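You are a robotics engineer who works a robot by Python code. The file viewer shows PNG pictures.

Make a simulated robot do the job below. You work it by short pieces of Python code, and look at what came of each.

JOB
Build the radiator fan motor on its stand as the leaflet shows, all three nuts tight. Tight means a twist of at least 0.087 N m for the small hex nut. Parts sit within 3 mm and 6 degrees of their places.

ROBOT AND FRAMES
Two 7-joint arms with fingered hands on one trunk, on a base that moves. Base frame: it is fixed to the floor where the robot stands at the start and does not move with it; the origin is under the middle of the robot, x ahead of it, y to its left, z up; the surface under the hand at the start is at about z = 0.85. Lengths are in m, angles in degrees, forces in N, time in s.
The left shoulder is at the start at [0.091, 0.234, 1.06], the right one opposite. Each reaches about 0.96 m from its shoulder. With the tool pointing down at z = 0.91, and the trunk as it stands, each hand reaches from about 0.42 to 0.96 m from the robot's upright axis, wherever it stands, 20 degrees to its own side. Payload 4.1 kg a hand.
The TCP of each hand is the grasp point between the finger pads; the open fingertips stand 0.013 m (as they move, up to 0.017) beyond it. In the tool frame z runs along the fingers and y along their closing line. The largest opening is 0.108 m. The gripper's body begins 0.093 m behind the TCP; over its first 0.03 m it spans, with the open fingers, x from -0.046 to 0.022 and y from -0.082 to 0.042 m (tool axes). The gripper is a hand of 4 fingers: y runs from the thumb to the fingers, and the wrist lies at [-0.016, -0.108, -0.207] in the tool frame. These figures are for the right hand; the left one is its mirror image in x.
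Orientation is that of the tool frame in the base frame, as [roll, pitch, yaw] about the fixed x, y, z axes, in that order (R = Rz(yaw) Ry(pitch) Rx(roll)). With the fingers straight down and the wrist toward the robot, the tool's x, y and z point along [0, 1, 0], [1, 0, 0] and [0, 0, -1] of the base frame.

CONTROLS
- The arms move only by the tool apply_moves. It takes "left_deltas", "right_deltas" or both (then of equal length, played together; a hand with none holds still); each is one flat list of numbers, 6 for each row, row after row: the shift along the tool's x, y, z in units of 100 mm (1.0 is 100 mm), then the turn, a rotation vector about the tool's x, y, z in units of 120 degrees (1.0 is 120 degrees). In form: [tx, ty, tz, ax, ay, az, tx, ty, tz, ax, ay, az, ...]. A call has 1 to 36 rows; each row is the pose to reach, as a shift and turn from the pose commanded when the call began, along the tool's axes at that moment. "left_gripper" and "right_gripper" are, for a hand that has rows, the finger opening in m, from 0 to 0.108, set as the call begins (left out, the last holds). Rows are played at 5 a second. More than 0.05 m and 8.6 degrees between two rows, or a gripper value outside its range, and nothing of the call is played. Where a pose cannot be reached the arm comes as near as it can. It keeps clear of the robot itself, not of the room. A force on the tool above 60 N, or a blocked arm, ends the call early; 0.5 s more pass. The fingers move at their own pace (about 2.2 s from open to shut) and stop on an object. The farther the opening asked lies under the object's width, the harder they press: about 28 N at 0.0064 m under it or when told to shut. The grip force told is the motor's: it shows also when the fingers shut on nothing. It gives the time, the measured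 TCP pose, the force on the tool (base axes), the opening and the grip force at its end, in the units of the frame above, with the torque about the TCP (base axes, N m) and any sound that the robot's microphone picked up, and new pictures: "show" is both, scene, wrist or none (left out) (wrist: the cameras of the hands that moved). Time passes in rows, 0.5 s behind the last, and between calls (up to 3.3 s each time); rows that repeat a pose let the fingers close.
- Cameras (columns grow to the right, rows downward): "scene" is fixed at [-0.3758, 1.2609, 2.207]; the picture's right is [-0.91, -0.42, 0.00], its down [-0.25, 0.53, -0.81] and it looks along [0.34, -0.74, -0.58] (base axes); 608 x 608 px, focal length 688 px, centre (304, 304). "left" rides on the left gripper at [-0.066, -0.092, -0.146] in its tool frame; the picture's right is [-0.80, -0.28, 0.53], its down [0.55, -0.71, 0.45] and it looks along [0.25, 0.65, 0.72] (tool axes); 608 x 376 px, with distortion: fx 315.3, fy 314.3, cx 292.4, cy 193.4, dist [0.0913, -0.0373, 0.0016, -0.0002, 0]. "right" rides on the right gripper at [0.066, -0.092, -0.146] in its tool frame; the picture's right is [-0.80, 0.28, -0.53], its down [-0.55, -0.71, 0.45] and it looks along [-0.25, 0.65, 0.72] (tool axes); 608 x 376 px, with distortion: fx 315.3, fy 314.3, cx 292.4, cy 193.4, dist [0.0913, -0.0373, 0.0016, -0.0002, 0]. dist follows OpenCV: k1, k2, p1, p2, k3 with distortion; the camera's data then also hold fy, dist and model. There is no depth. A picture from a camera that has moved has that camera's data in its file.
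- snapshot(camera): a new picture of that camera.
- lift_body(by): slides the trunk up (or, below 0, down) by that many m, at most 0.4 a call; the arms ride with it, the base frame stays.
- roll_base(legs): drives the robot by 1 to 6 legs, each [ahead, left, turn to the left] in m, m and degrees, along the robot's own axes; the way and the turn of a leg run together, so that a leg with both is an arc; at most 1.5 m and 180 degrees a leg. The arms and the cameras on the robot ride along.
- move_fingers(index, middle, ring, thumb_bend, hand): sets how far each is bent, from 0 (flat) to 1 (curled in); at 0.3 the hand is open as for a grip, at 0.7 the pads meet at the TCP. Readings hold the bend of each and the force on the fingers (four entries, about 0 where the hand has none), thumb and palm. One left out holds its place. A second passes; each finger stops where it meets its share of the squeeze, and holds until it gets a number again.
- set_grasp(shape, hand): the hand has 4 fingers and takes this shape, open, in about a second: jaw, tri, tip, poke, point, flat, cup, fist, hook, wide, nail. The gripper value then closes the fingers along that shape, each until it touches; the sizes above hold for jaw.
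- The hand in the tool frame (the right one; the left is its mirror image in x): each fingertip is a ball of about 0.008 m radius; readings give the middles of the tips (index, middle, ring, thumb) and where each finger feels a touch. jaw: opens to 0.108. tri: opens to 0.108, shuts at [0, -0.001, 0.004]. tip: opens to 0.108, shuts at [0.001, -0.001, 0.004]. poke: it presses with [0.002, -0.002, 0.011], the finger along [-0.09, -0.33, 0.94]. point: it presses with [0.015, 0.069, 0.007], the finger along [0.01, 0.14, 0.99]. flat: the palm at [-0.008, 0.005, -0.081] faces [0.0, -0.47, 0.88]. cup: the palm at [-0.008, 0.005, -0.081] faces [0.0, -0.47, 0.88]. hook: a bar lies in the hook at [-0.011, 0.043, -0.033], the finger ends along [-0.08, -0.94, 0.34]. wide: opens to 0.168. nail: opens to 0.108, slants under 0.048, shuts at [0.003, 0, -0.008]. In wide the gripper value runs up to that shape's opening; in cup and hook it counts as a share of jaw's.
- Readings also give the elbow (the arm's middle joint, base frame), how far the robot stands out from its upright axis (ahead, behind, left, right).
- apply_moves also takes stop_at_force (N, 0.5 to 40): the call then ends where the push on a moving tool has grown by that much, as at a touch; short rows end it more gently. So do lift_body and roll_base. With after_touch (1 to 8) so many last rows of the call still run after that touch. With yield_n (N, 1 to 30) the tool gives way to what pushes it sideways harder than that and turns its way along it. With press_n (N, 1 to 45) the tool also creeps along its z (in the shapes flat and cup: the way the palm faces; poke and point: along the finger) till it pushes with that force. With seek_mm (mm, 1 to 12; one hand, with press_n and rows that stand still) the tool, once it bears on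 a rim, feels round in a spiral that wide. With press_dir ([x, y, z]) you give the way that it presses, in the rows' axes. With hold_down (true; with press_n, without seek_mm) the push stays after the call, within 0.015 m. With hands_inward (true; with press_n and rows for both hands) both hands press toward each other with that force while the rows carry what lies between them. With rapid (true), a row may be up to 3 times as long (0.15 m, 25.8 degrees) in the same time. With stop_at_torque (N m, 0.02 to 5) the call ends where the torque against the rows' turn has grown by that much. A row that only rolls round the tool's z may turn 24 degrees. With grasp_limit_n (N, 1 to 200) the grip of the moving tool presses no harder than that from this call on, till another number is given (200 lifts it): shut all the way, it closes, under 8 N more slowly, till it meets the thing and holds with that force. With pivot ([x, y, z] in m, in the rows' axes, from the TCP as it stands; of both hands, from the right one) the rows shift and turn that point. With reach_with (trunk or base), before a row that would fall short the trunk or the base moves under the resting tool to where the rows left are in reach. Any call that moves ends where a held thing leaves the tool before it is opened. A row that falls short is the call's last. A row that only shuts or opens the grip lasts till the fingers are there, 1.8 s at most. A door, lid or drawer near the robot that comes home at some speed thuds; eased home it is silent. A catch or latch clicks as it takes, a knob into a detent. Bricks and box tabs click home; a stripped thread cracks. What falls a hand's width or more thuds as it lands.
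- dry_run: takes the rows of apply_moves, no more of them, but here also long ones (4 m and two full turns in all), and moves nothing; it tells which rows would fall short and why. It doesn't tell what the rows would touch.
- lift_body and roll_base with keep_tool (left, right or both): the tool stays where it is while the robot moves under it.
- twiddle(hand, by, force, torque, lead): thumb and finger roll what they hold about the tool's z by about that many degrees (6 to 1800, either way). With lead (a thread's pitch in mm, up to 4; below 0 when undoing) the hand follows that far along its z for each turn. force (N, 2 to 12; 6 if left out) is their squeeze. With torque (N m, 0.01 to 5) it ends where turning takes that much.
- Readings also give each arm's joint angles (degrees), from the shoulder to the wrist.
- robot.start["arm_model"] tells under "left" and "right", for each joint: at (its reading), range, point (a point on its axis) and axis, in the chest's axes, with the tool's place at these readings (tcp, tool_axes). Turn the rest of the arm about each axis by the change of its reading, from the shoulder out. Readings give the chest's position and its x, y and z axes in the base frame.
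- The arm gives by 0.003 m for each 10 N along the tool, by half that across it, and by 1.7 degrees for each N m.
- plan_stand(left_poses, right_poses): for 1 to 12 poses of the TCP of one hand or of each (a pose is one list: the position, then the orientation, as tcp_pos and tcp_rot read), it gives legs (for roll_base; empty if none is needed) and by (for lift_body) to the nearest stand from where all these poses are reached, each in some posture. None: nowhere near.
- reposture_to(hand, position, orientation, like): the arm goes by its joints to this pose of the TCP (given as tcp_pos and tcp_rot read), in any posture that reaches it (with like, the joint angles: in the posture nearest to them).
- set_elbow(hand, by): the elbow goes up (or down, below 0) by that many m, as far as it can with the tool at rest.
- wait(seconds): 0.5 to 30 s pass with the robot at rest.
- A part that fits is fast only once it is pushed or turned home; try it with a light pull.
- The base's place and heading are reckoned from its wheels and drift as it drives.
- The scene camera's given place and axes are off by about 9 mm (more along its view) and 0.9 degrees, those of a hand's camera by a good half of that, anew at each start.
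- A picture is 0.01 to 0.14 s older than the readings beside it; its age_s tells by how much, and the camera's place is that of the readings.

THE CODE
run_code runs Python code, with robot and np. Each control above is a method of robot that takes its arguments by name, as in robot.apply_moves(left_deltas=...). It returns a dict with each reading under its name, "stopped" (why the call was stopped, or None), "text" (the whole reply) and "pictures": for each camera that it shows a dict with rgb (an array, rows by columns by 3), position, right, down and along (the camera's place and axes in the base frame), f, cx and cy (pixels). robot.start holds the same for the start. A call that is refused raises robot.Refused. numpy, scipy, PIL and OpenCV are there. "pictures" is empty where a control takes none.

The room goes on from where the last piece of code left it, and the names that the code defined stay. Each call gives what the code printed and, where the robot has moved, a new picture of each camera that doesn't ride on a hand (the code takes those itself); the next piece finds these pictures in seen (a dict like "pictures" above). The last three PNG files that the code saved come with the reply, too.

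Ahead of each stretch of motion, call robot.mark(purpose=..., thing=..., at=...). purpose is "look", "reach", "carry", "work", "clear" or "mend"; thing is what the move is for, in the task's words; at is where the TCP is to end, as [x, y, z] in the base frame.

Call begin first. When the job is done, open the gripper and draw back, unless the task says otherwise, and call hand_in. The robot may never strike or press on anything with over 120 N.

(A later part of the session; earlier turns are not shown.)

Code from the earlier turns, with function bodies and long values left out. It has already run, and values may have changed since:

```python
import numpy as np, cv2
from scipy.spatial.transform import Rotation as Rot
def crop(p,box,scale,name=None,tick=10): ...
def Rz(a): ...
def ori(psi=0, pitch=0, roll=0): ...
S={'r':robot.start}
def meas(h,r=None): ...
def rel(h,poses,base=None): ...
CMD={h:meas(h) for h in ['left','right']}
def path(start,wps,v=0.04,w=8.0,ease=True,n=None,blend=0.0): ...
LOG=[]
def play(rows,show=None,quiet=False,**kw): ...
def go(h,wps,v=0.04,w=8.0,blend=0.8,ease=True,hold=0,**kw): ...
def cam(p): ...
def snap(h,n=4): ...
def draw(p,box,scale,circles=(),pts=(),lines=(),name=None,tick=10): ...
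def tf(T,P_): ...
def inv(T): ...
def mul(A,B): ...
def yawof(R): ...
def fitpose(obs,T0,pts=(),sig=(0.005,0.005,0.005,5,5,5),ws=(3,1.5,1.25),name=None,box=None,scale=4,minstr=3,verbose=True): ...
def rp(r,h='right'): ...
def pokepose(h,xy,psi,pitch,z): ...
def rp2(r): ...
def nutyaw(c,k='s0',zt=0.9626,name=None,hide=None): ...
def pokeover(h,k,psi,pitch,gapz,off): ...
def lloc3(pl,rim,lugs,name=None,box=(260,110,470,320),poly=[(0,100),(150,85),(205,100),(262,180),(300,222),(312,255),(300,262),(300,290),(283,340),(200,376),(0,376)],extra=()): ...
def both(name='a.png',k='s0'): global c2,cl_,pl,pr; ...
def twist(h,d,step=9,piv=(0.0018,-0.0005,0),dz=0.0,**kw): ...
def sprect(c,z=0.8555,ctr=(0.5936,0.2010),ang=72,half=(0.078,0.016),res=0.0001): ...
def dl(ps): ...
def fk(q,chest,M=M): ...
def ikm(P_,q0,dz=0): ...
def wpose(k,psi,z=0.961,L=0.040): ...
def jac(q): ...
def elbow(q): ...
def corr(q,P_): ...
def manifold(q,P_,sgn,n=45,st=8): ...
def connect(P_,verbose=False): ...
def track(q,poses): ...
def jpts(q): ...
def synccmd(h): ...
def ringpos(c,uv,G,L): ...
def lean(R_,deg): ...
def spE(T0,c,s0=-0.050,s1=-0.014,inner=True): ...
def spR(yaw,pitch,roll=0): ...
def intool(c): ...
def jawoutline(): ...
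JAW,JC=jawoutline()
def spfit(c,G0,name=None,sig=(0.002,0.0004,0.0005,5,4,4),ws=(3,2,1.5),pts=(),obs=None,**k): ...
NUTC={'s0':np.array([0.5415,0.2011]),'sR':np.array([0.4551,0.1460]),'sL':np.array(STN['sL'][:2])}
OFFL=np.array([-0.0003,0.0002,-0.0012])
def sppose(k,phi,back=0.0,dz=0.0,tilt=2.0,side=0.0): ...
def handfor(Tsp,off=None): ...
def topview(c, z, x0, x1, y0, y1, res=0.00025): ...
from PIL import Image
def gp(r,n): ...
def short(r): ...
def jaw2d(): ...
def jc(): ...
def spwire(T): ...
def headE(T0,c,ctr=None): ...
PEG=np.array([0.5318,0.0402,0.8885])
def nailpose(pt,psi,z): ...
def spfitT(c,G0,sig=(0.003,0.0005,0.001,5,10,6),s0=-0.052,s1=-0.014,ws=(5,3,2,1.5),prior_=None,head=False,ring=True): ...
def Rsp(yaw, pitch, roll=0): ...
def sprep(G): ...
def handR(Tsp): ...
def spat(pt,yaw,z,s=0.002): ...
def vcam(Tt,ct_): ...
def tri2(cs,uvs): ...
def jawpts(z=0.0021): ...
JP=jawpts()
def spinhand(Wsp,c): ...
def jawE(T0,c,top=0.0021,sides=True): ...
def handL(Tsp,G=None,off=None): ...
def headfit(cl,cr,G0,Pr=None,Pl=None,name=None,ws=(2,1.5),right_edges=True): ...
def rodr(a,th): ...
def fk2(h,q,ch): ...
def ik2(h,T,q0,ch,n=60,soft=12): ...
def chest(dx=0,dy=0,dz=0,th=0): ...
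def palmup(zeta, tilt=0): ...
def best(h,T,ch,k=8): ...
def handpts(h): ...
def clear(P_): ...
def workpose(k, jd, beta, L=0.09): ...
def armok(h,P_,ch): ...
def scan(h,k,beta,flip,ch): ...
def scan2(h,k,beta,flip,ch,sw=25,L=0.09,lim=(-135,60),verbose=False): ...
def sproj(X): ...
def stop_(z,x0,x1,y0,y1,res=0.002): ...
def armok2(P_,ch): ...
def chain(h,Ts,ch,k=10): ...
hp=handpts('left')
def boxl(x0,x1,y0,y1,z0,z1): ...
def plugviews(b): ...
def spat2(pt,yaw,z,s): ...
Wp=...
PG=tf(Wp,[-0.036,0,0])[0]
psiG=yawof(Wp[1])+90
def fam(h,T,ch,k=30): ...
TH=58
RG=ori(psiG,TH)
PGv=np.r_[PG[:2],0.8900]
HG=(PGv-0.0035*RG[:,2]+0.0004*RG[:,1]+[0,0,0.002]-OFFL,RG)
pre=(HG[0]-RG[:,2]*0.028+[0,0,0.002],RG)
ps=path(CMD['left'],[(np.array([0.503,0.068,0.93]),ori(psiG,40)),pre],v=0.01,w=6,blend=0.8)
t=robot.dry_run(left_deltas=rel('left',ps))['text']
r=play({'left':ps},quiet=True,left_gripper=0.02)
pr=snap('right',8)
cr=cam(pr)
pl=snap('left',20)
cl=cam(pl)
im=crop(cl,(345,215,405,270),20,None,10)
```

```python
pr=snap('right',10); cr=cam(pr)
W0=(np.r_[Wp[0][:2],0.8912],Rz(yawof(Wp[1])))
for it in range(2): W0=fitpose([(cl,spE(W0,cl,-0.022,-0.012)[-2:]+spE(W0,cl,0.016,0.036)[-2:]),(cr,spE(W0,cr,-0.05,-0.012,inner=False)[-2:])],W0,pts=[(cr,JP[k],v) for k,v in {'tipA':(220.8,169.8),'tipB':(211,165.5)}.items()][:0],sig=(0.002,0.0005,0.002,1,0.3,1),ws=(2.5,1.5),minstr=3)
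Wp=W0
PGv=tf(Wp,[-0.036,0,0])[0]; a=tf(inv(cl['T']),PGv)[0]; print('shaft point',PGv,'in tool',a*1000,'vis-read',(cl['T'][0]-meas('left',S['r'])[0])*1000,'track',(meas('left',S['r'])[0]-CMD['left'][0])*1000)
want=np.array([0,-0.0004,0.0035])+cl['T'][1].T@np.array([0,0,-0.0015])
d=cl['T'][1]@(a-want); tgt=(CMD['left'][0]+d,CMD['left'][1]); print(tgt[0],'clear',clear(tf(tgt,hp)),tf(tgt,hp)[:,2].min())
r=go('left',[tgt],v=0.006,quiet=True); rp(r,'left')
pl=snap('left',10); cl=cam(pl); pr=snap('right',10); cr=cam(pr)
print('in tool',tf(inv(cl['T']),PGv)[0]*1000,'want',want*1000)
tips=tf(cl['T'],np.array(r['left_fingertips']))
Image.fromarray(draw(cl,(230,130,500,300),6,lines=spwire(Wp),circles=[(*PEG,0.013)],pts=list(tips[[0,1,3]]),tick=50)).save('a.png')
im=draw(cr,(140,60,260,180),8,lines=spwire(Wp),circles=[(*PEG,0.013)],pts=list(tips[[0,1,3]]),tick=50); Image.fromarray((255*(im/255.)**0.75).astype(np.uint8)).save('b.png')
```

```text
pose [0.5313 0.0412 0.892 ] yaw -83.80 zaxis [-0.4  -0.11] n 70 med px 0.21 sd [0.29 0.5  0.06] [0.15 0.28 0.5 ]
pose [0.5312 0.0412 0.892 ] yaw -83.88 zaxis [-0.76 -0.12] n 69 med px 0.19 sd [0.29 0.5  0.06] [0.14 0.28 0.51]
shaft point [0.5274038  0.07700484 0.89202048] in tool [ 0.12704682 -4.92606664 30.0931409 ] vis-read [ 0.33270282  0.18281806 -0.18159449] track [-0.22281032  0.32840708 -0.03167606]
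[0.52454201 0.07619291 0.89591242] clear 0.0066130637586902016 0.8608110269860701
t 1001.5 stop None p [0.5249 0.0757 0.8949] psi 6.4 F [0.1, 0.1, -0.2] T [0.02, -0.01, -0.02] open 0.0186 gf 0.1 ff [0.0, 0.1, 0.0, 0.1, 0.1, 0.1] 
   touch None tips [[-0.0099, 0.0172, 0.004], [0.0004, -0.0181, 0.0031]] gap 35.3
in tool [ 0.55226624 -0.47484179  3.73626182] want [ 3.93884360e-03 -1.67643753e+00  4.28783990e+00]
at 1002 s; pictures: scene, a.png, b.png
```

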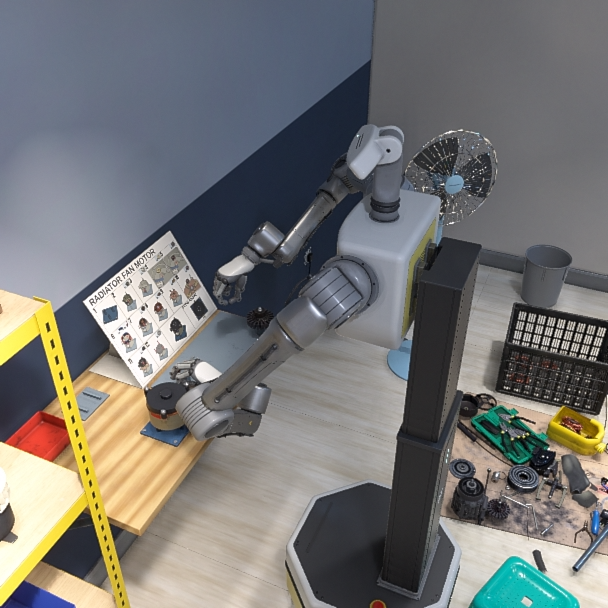

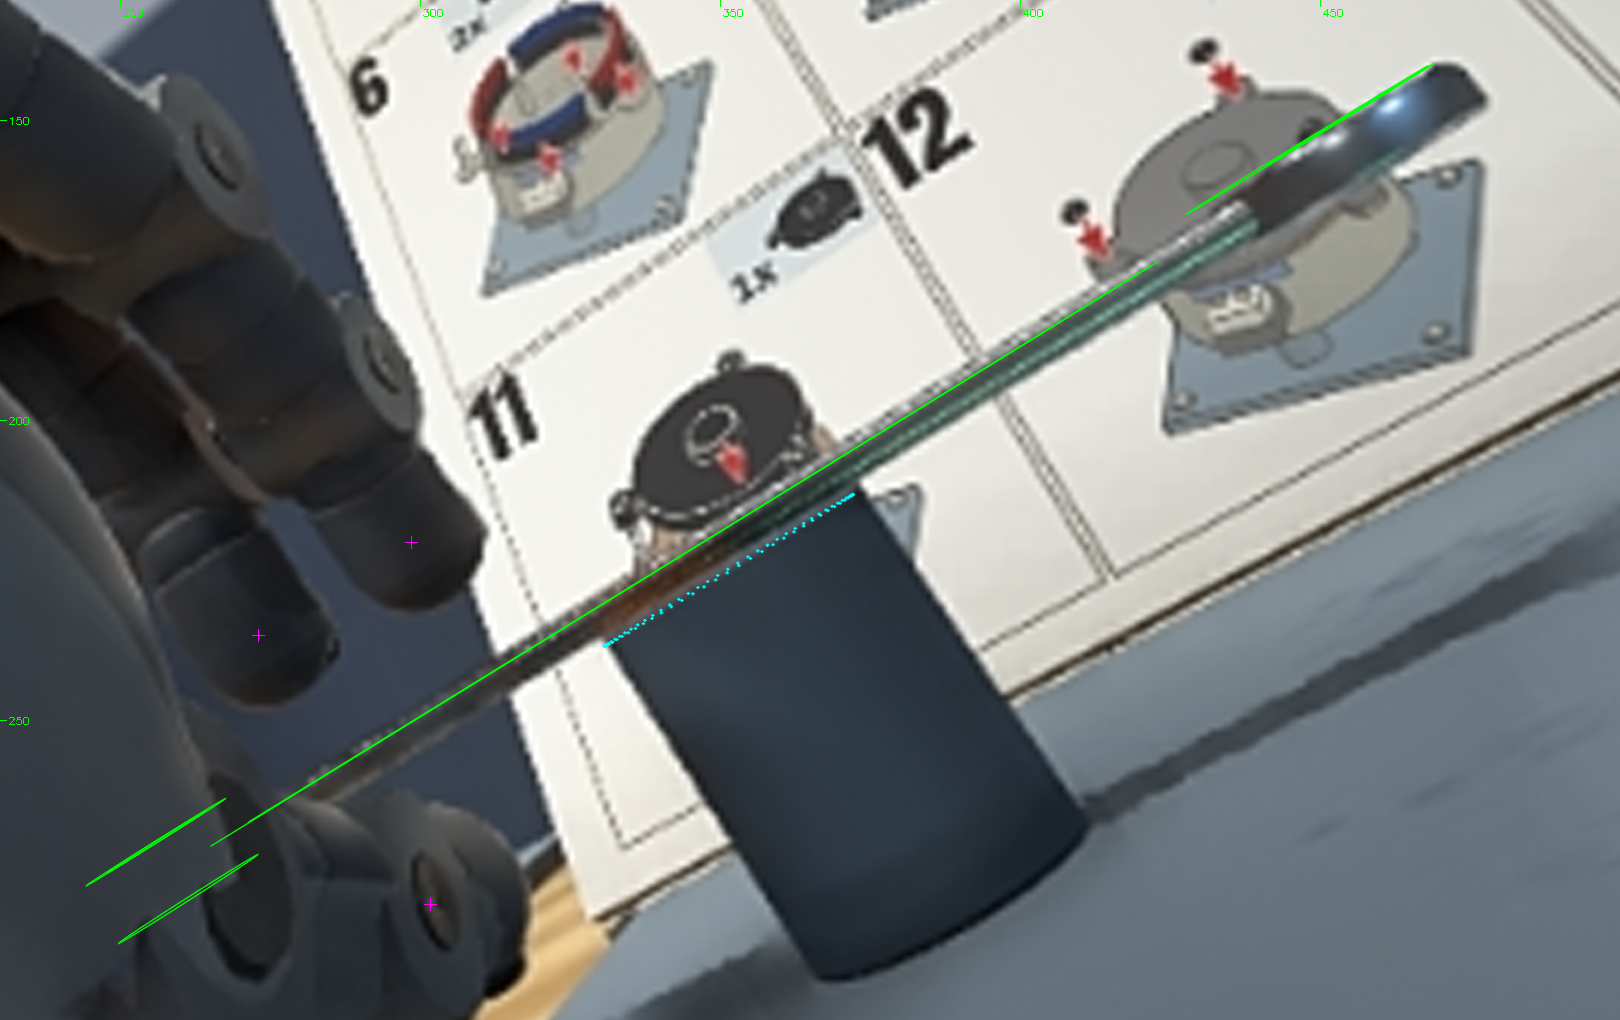

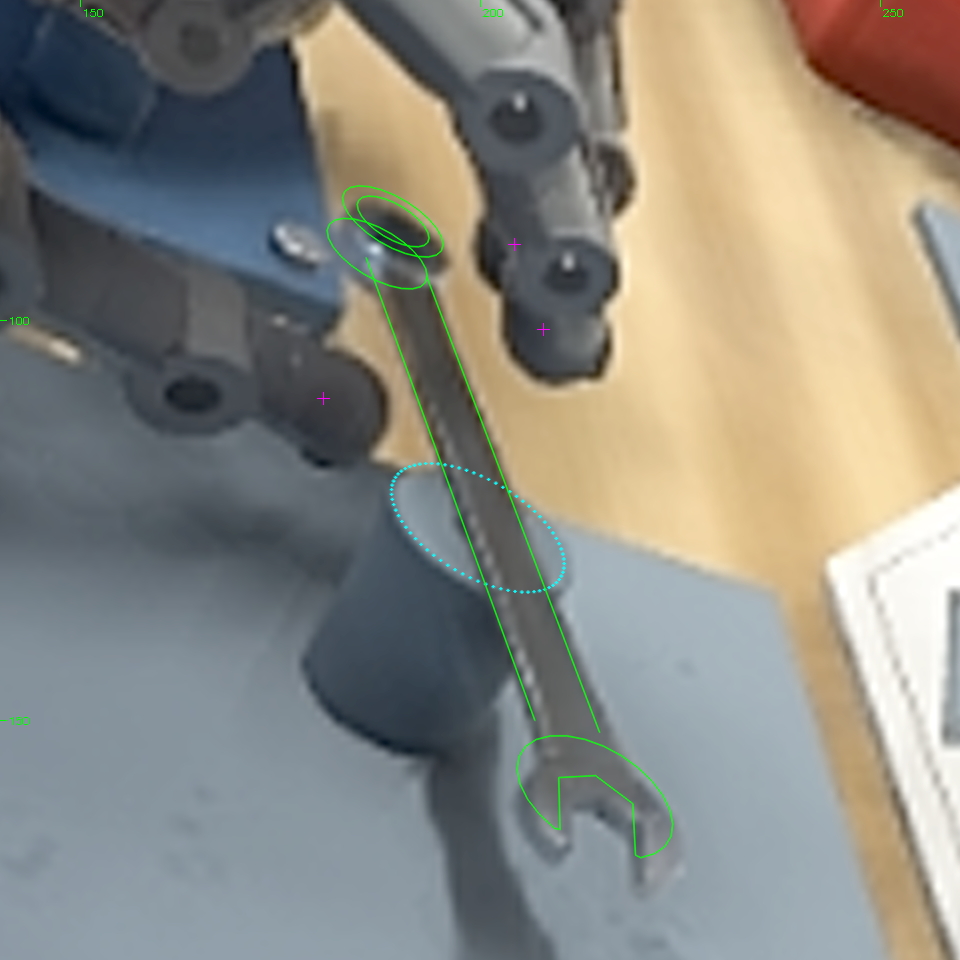

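```python
tgt=(CMD['left'][0]+[0,0,0.0006],CMD['left'][1])
r=play({'left':[tgt]*6},quiet=True,left_gripper=0.0,grasp_limit_n=3); rp(r,'left'); print(r['left_fingertips'])
pl=snap('left',8); cl=cam(pl); pr=snap('right',8); cr=cam(pr)
Image.fromarray(draw(cl,(230,110,500,300),6,lines=spwire(Wp),circles=[(*PEG,0.013)],tick=50)).save('a.png')
im=draw(cr,(140,60,260,180),8,lines=spwire(Wp),circles=[(*PEG,0.013)],tick=50); Image.fromarray((255*(im/255.)**0.75).astype(np.uint8)).save('b.png')
```

```text
t 1003.5 stop None p [0.5253 0.0765 0.8967] psi 6.4 F [0.2, -1.1, -0.5] T [0.0, 0.0, -0.05] open 0.0007 gf 3.1 ff [1.3, 1.7, 0.0, 0.0, 3.0, 0.1] 
   touch [[-0.0093, 0.0022, 0.004], [0.0085, 0.0017, 0.0053], None, [-0.0005, -0.0032, 0.0043]] tips [[-0.0087, 0.0076, 0.0041], [-0.001, -0.0083, 0.0033]] gap 15.9
[[-0.0087, 0.0076, 0.0041], [0.0085, 0.0075, 0.0043], [0.0273, -0.0063, -0.0645], [-0.001, -0.0083, 0.0033]]
at 1004 s; pictures: scene, a.png, b.png
```

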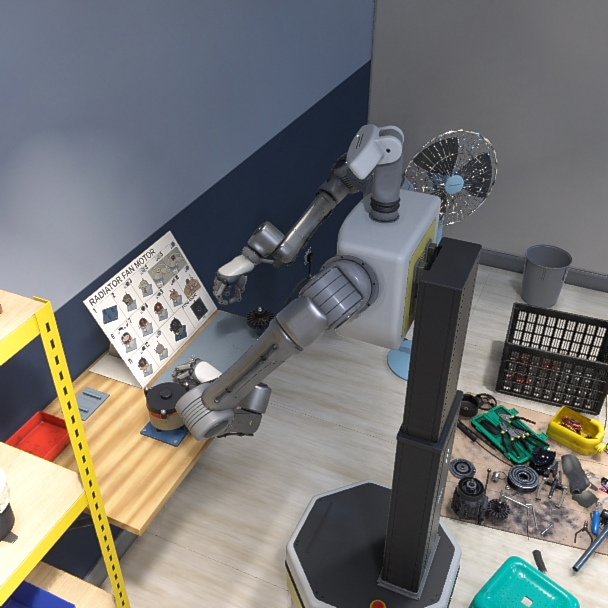

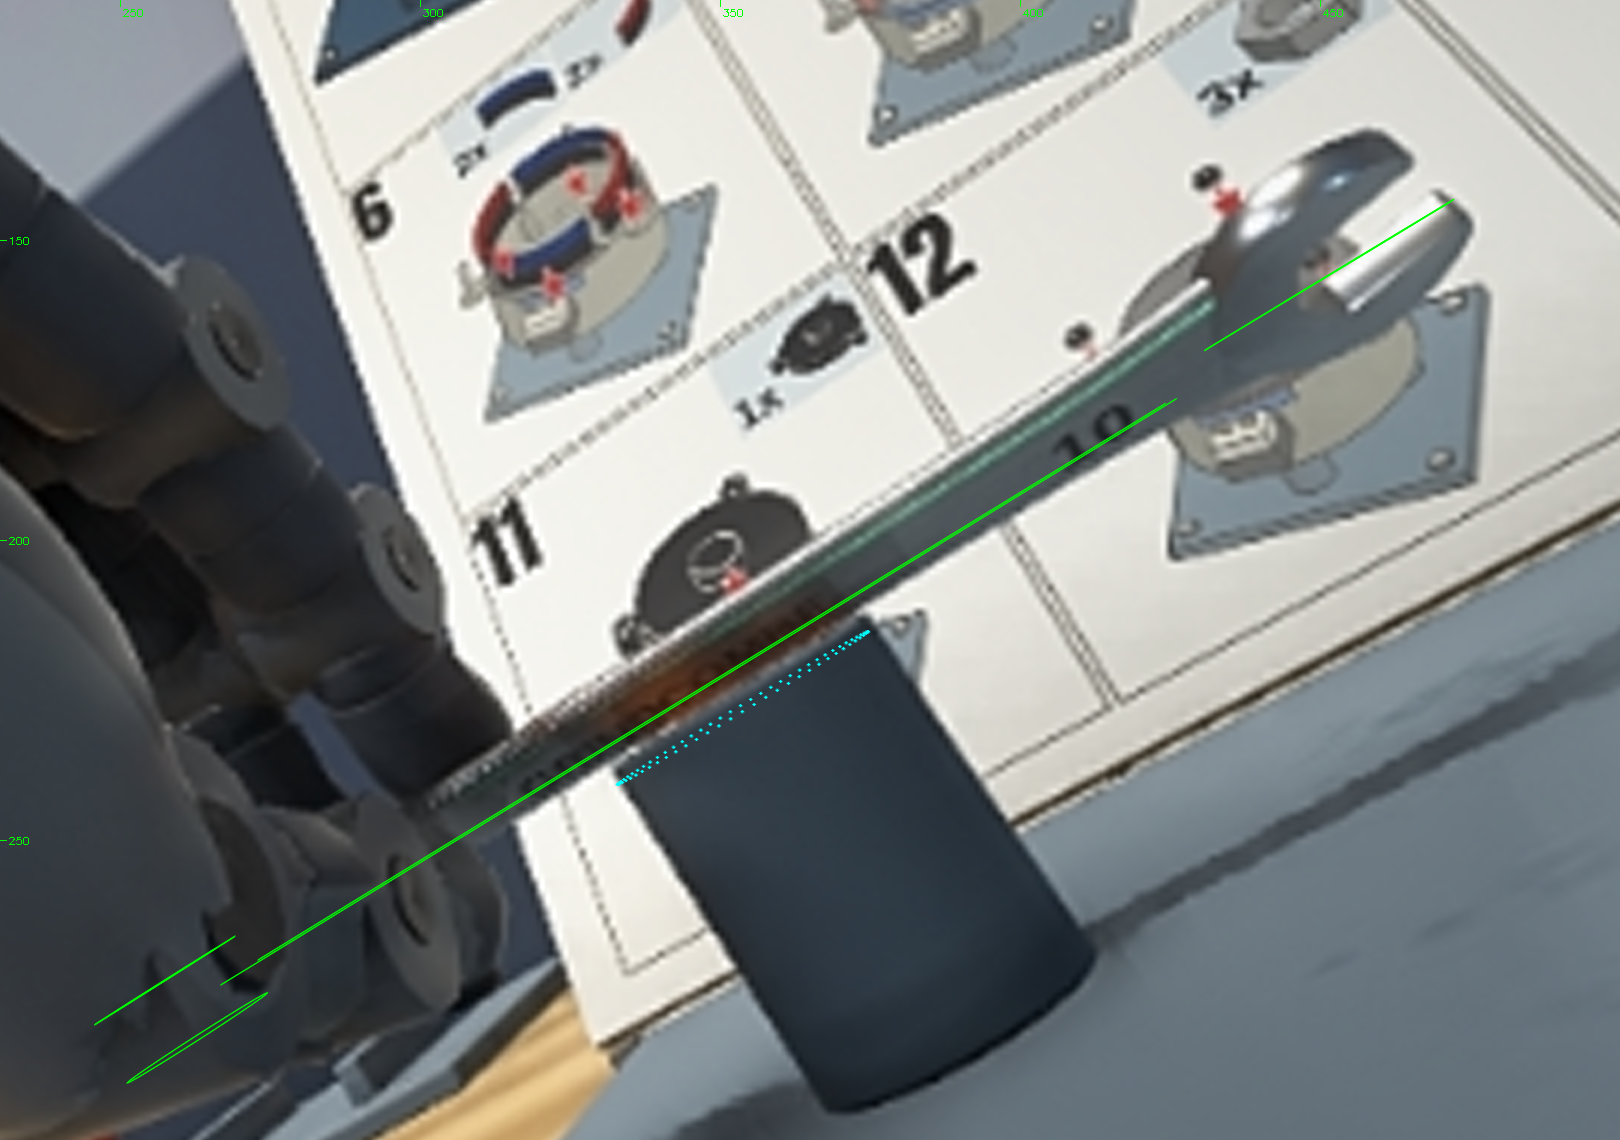

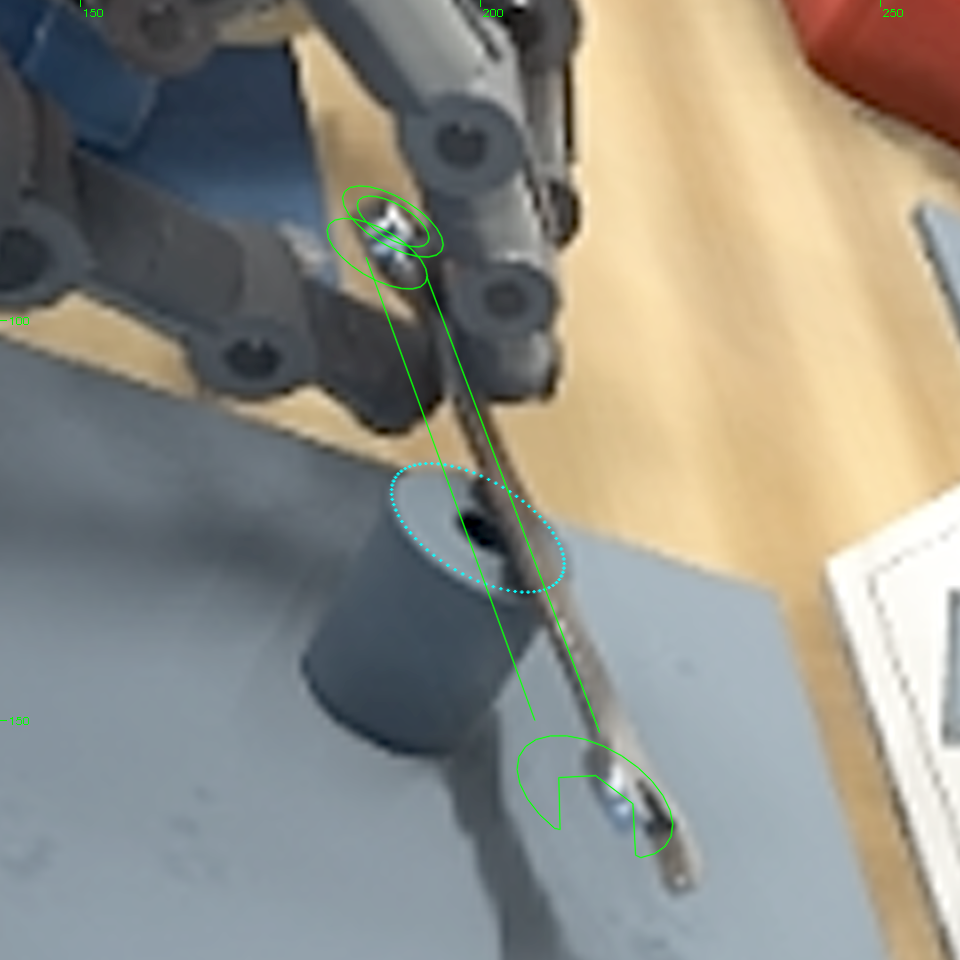

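```python
p_,R_=CMD['left']
r=play({'left':[(p_+[0,0,0.001],R_)]*3},quiet=True,left_gripper=0.0,grasp_limit_n=14); rp(r,'left'); print(r['left_fingertips'])
robot.mark(purpose='carry',thing='spanner',at=[float(v) for v in p_+[0,-0.01,0.035]])
r=go('left',[(p_+[0,-0.008,0.035],R_)],v=0.012,quiet=True); rp(r,'left'); print(r['left_fingertips'])
pl=snap('left',12); cl=cam(pl); pr=snap('right',10); cr=cam(pr)
Image.fromarray(crop(cl,(280,110,500,270),8,None,10)).save('a.png')
im=crop(cr,(150,30,270,160),8,None,10); Image.fromarray((255*(im/255.)**0.75).astype(np.uint8)).save('b.png')
```

```text
t 1004.6 stop None p [0.5245 0.0764 0.8981] psi 6.4 F [0.0, 0.2, -0.4] T [0.07, 0.04, -0.02] open 0.0 gf 14.4 ff [5.7, 6.5, 0.0, 0.0, 12.5, 0.0] 
   touch [[-0.0093, 0.0024, 0.0042], [0.0091, 0.0021, 0.0041], None, [-0.0007, -0.001, 0.0042]] tips [[-0.0087, 0.0076, 0.0041], [-0.0006, -0.0074, 0.0023]] gap 15.0
[[-0.0087, 0.0076, 0.0041], [0.0096, 0.0074, 0.0038], [0.0277, -0.0048, -0.0697], [-0.0006, -0.0074, 0.0023]]
t 1005.9 stop None p [0.525  0.0685 0.9323] psi 6.4 F [-0.9, -0.8, 0.0] T [-0.01, 0.01, -0.01] open 0.0 gf 14.2 ff [6.0, 6.1, 0.0, 0.0, 12.5, 0.1] 
   touch [[-0.0085, 0.0035, 0.0041], [0.0106, 0.0025, 0.0038], None, [0.0002, -0.001, 0.0035]] tips [[-0.0087, 0.0076, 0.0041], [-0.0006, -0.0074, 0.0023]] gap 15.0
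[[-0.0087, 0.0076, 0.0041], [0.0095, 0.007, 0.0037], [0.0266, -0.0037, -0.0707], [-0.0006, -0.0074, 0.0023]]
at 1006 s; pictures: scene, a.png, b.png
```

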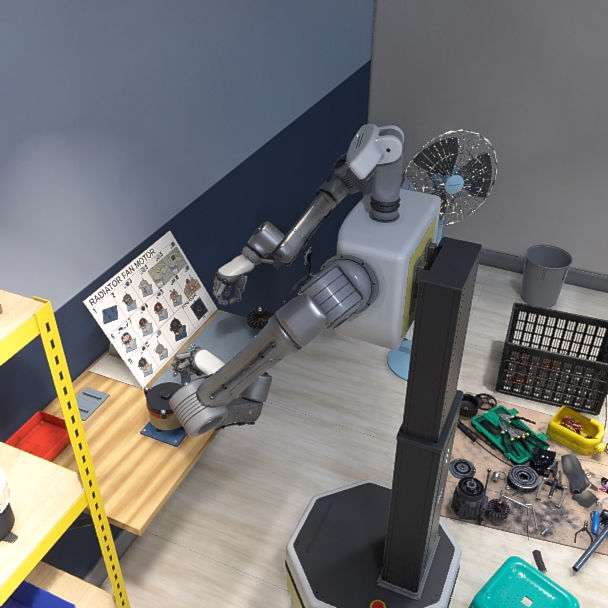

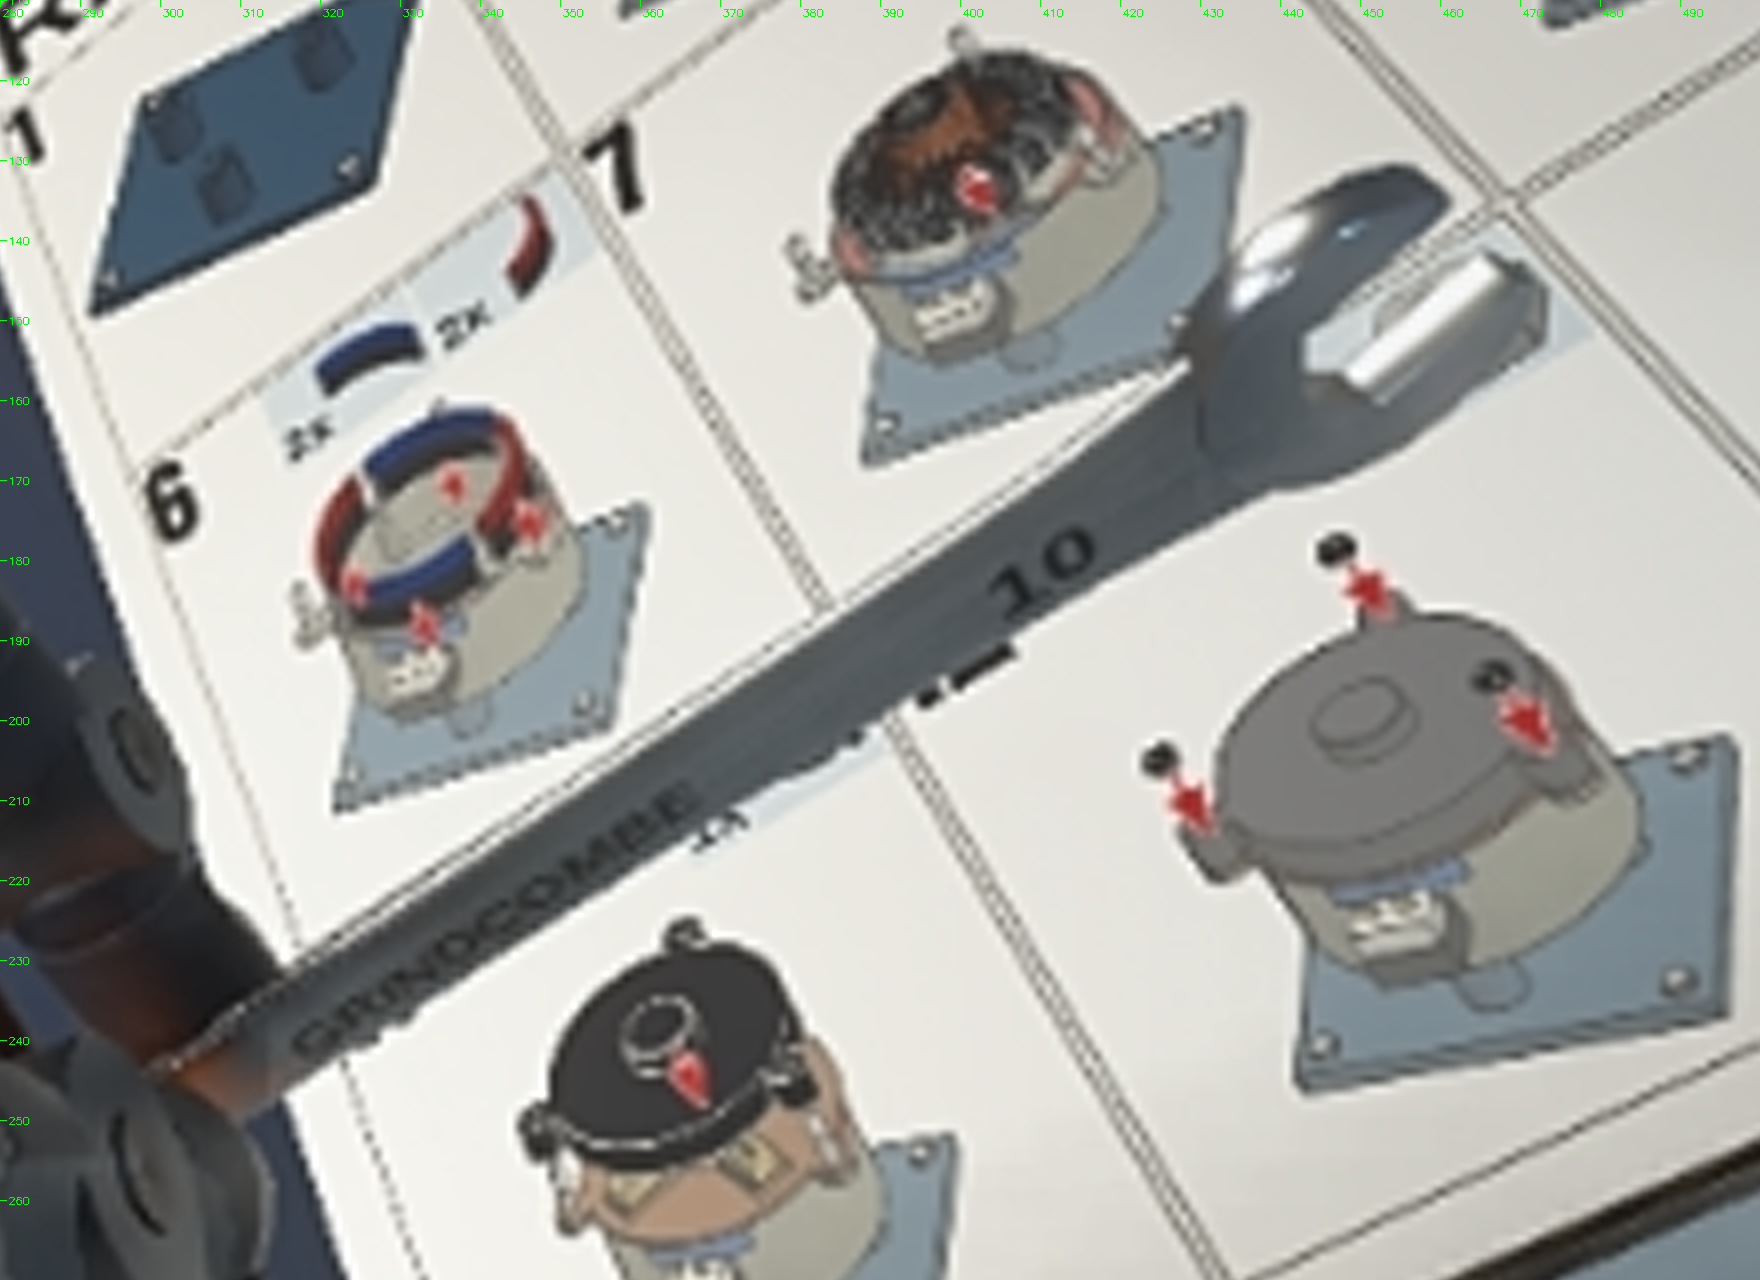

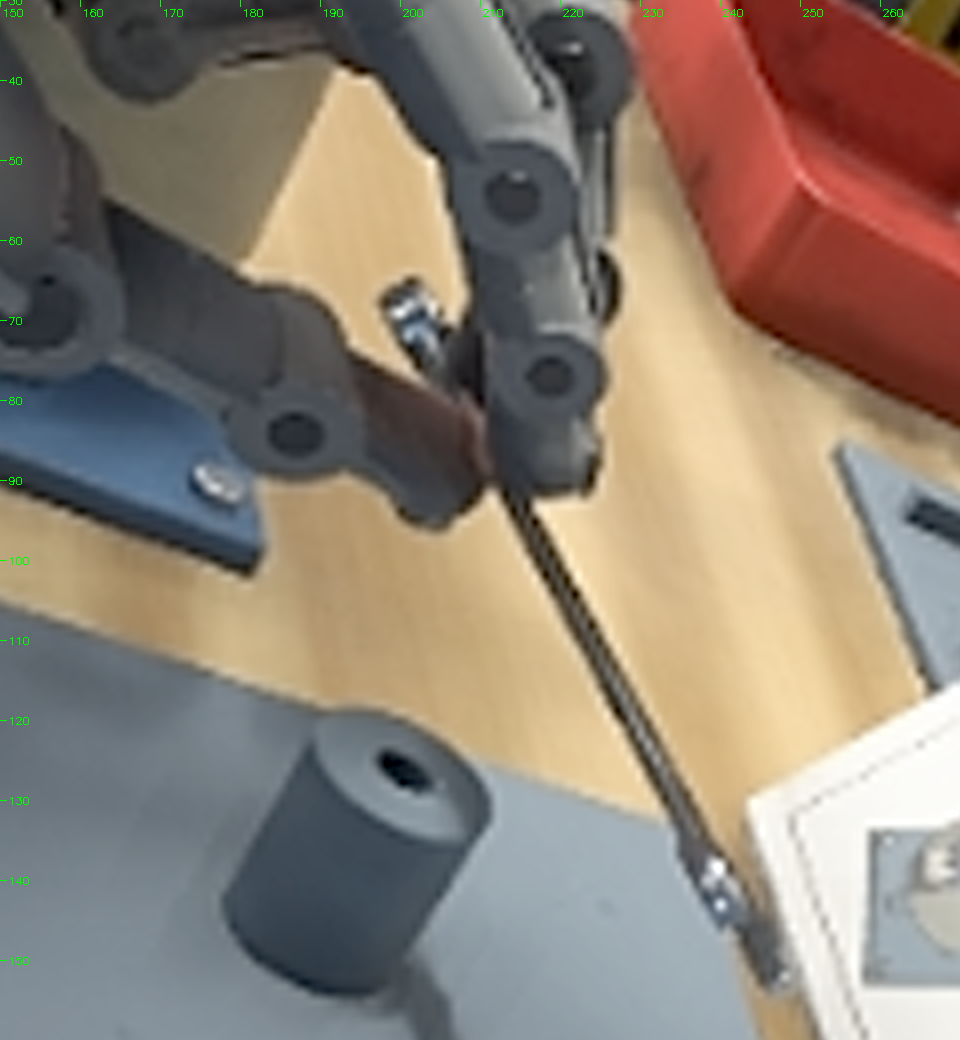

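```python
FLIP=1; JP=jawpts()
RG0=np.array([[-1,0,0],[0,0,-1],[0,-1,0.]]).T
G0=(np.array([-0.036,0.0005,0.004]),RG0)
def grep(G):
    M_=RG0.T@G[1]; e=Rot.from_matrix(M_).as_euler('ZYX',degrees=True); print('  in tool: origin',(G[0]*1000).round(1),'yaw/pitch/roll',e.round(1),'jaw',(tf(G,jc())[0]*1000).round(1)); return e
Pl={'tipA':(467.3,144.5),'thA':(452,160.3),'tipB':(461,135.5)}
W=mul(cl['T'],G0)
pts=[(cl,JP[k],v) for k,v in Pl.items()]+[(cr,np.r_[JAW[4],0],(246.7,152.8)),(cr,[-0.061,0,0],(201.7,69.5))]
W=fitpose([],W,pts=pts,sig=(0.003,0.003,0.003,10,10,10)); grep(spinhand(W,cl))
for it in range(2): W=fitpose([(cl,spE(W,cl,-0.02,0.036)[-2:]+headE(W,cl)),(cr,spE(W,cr,-0.01,0.036)[-2:])],W,pts=pts,sig=(0.003,0.003,0.003,10,10,10),ws=(2,1.5))
GT=spinhand(W,cl); grep(GT)
Image.fromarray(draw(cl,(280,110,500,270),8,lines=spwire(W),tick=10)).save('a.png')
im=draw(cr,(150,30,270,160),8,lines=spwire(W),tick=10); Image.fromarray((255*(im/255.)**0.75).astype(np.uint8)).save('b.png')
```

```text
pose [0.5366 0.0329 0.93  ] yaw -78.69 zaxis [-33.14  -7.71] n 10 med px 0.47 sd [0.23 0.1  0.2 ] [0.21 1.05 0.23]
  in tool: origin [-36.8   2.7   6.9] yaw/pitch/roll [-3.5  3.7 -4.7] jaw [-98.8   6.9   9. ]
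pose [0.5367 0.0322 0.9291] yaw -79.72 zaxis [-32.24  -7.12] n 127 med px 0.24 sd [0.13 0.16 0.04] [0.11 0.41 0.27]
pose [0.5367 0.0322 0.9291] yaw -79.74 zaxis [-32.23  -7.12] n 126 med px 0.24 sd [0.13 0.16 0.04] [0.11 0.41 0.27]
  in tool: origin [-37.6   2.    7.5] yaw/pitch/roll [-2.5  3.3 -3.4] jaw [-99.6   5.7   8.5]
at 1006 s; pictures: a.png, b.png
```

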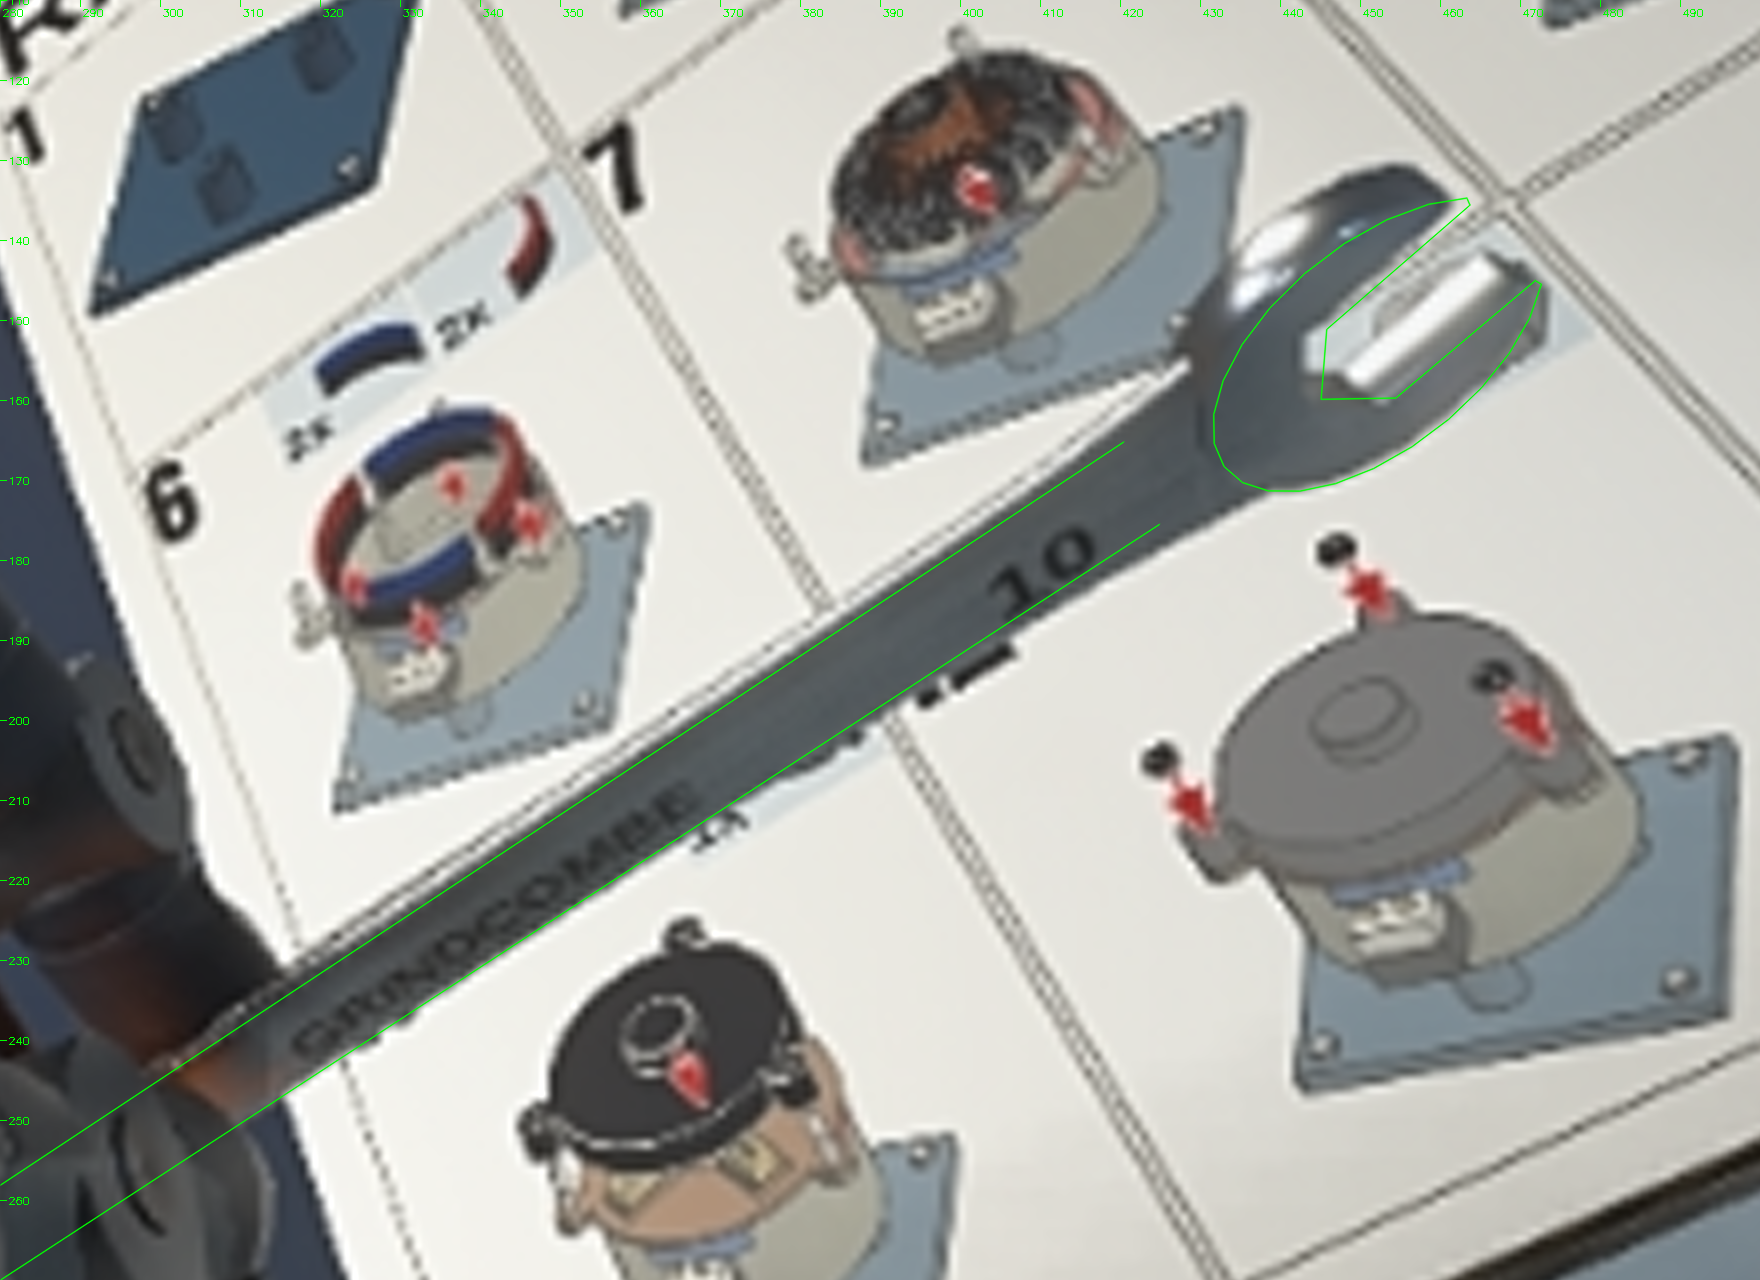

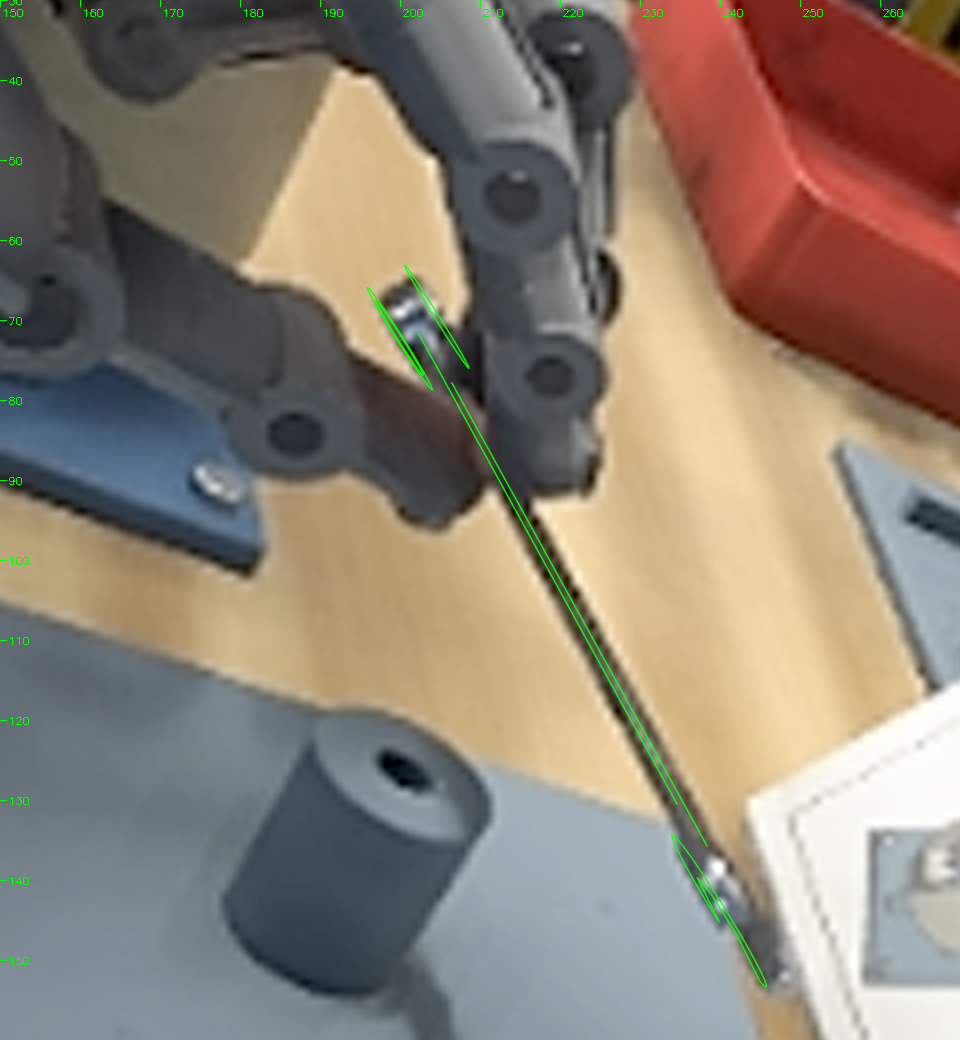

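```python
def slotpose(k,phi,back=0.0,dz=0.0,tilt=1.5,side=0.0,roll=0.0,ctr=None):
    R_=Rz(phi-15)@Rot.from_euler('y',tilt,degrees=True).as_matrix()@Rot.from_euler('x',roll,degrees=True).as_matrix()
    u=np.array([np.cos(np.radians(phi)),np.sin(np.radians(phi)),0]); v=np.array([-u[1],u[0],0])
    c_=np.r_[NUTC[k],0.9605] if ctr is None else np.array(ctr)
    return (c_+[0,0,dz]-u*back+v*side-R_@jc(),R_)
def handT(Tsp): return mul(Tsp,inv(GT))
E1=handT(slotpose('sR',111,back=0.028,dz=0.012)); print(E1[0],Rot.from_matrix(E1[1]).as_euler('xyz',degrees=True))
AX=np.array([0,0.6,0.8])
def rollpath(A,B,n,sign,wps):
    a0=A[1]@AX; a1=B[1]@AX; ax=np.cross(a0,a1); ang=np.arctan2(np.linalg.norm(ax),a0@a1); ax/=np.linalg.norm(ax)
    Rm=Rot.from_rotvec(ax*ang).as_matrix()@A[1]; rv_=Rot.from_matrix(Rm.T@B[1]).as_rotvec(); ro=rv_@AX
    if np.sign(ro)!=sign: ro+=sign*2*np.pi
    wts=np.ones(n); wts[0]=0.55; wts[-1]=0.45; s=np.cumsum(wts)/wts.sum()
    from scipy.interpolate import PchipInterpolator
    f=PchipInterpolator([0]+[w[0] for w in wps]+[1],np.array([A[0]]+[w[1] for w in wps]+[B[0]]))
    print('swing %.0f roll %.0f'%(np.degrees(ang),np.degrees(ro)))
    return [(f(t),Rot.from_rotvec(ax*ang*t).as_matrix()@A[1]@Rot.from_rotvec(AX*ro*t).as_matrix()) for t in s]
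SPP=np.array([[s,y,0] for s in np.linspace(-0.07,0.072,12) for y in (-0.011,0.011)])
def allpts(T): return np.vstack([tf(T,hp),tf(mul(T,GT),SPP)])
ps=rollpath(CMD['left'],E1,26,+1,[(0.2,[0.515,0.04,1.0]),(0.45,[0.50,0.02,1.045]),(0.75,[0.485,0.015,1.025])])
t=robot.dry_run(left_deltas=rel('left',ps))['text']; print(t[:600])
q=np.array(S['r']['left_joint angles']); ch=chest(0.002,-0.002,0.319)
for P_ in ps[::2]:
    q,err,m,J=ik2('left',P_,q,ch,n=14); A=allpts(P_); print(P_[0].round(3),'jaw',tf(mul(P_,GT),jc())[0].round(3),'clear',round(clear(A)*1000),'minz',A[:,2].min().round(3),q.round(),round(m),J[3].round(2),round(armok2(J,ch),3))
print(max(np.degrees(Rot.from_matrix(a[1].T@b[1]).magnitude()) for a,b in zip(ps,ps[1:])))
```

```text
[0.47148972 0.01999382 0.97521012] [-93.2756894    1.98837377 -81.68766274]
swing 45 roll 181
left hand would fall short: row 26 (row 26: the arm would meet the robot's body; short by 0.001 m and 77.0 degrees; another posture of the arm reaches the last pose; with reach_with the robot looks for a place from which the rows are in reach)
left fingertips at the last pose, as now bent (base frame): [[0.474, 0.03, 0.967], [0.477, 0.011, 0.967], [0.406, -0.017, 0.982], [0.475, 0.021, 0.982]]
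[0.524 0.065 0.941] jaw [ 0.545 -0.033  0.934] clear 23 minz 0.902 [ 32.  37. -92.  95. -59. -92. 116.] 23 [0.24 0.35 1.1 ] 0.062
[0.52  0.052 0.971] jaw [ 0.541 -0.04   0.939] clear 36 minz 0.921 [ 30.  35. -85. 102. -57. -89.  91.] 26 [0.23 0.35 1.09] 0.11
[0.516 0.042 0.995] jaw [ 0.533 -0.04   0.94 ] clear 58 minz 0.928 [ 28.  32. -79. 107. -54. -88.  67.] 27 [0.22 0.33 1.07] 0.13
[0.511 0.034 1.015] jaw [ 0.521 -0.033  0.941] clear 69 minz 0.927 [ 26.  29. -75. 110. -51. -88.  45.] 27 [0.21 0.31 1.06] 0.139
[0.506 0.026 1.033] jaw [ 0.506 -0.02   0.945] clear 63 minz 0.931 [ 24.  25. -71. 112. -49. -88.  23.] 27 [0.21 0.29 1.04] 0.135
[0.502 0.021 1.044] jaw [ 0.491 -0.003  0.948] clear 59 minz 0.934 [ 23.  21. -68. 113. -47. -89.   3.] 26 [0.2  0.27 1.03] 0.125
[0.497 0.019 1.044] jaw [0.476 0.018 0.946] clear 59 minz 0.934 [ 20.  18. -65. 113. -45. -89. -15.] 26 [0.18 0.25 1.02] 0.111
[0.493 0.017 1.04 ] jaw [0.464 0.041 0.947] clear 69 minz 0.937 [ 18.  16. -64. 113. -44. -89. -32.] 26 [0.17 0.24 1.01] 0.1
[0.489 0.016 1.034] jaw [0.455 0.062 0.952] clear 64 minz 0.944 [ 16.  14. -63. 113. -42. -89. -48.] 26 [0.16 0.23 1.01] 0.093
[0.485 0.015 1.026] jaw [0.45  0.081 0.96 ] clear 43 minz 0.952 [ 14.  13. -62. 113. -40. -90. -64.] 25 [0.15 0.22 1.  ] 0.088
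[0.481 0.015 1.015] jaw [0.45  0.098 0.968] clear 27 minz 0.957 [ 12.  13. -62. 114. -38. -90. -80.] 25 [0.13 0.22 1.  ] 0.087
[0.477 0.017 0.999] jaw [0.454 0.111 0.972] clear 16 minz 0.945 [ 11.  14. -61. 114. -36. -90. -94.] 25 [0.12 0.23 1.  ] 0.089
[0.472 0.019 0.98 ] jaw [0.463 0.119 0.973] clear 12 minz 0.931 [   9.   16.  -61.  114.  -33.  -90. -108.] 25 [0.11 0.24 1.  ] 0.096
7.477196546565108
at 1006 s; pictures: scene
```

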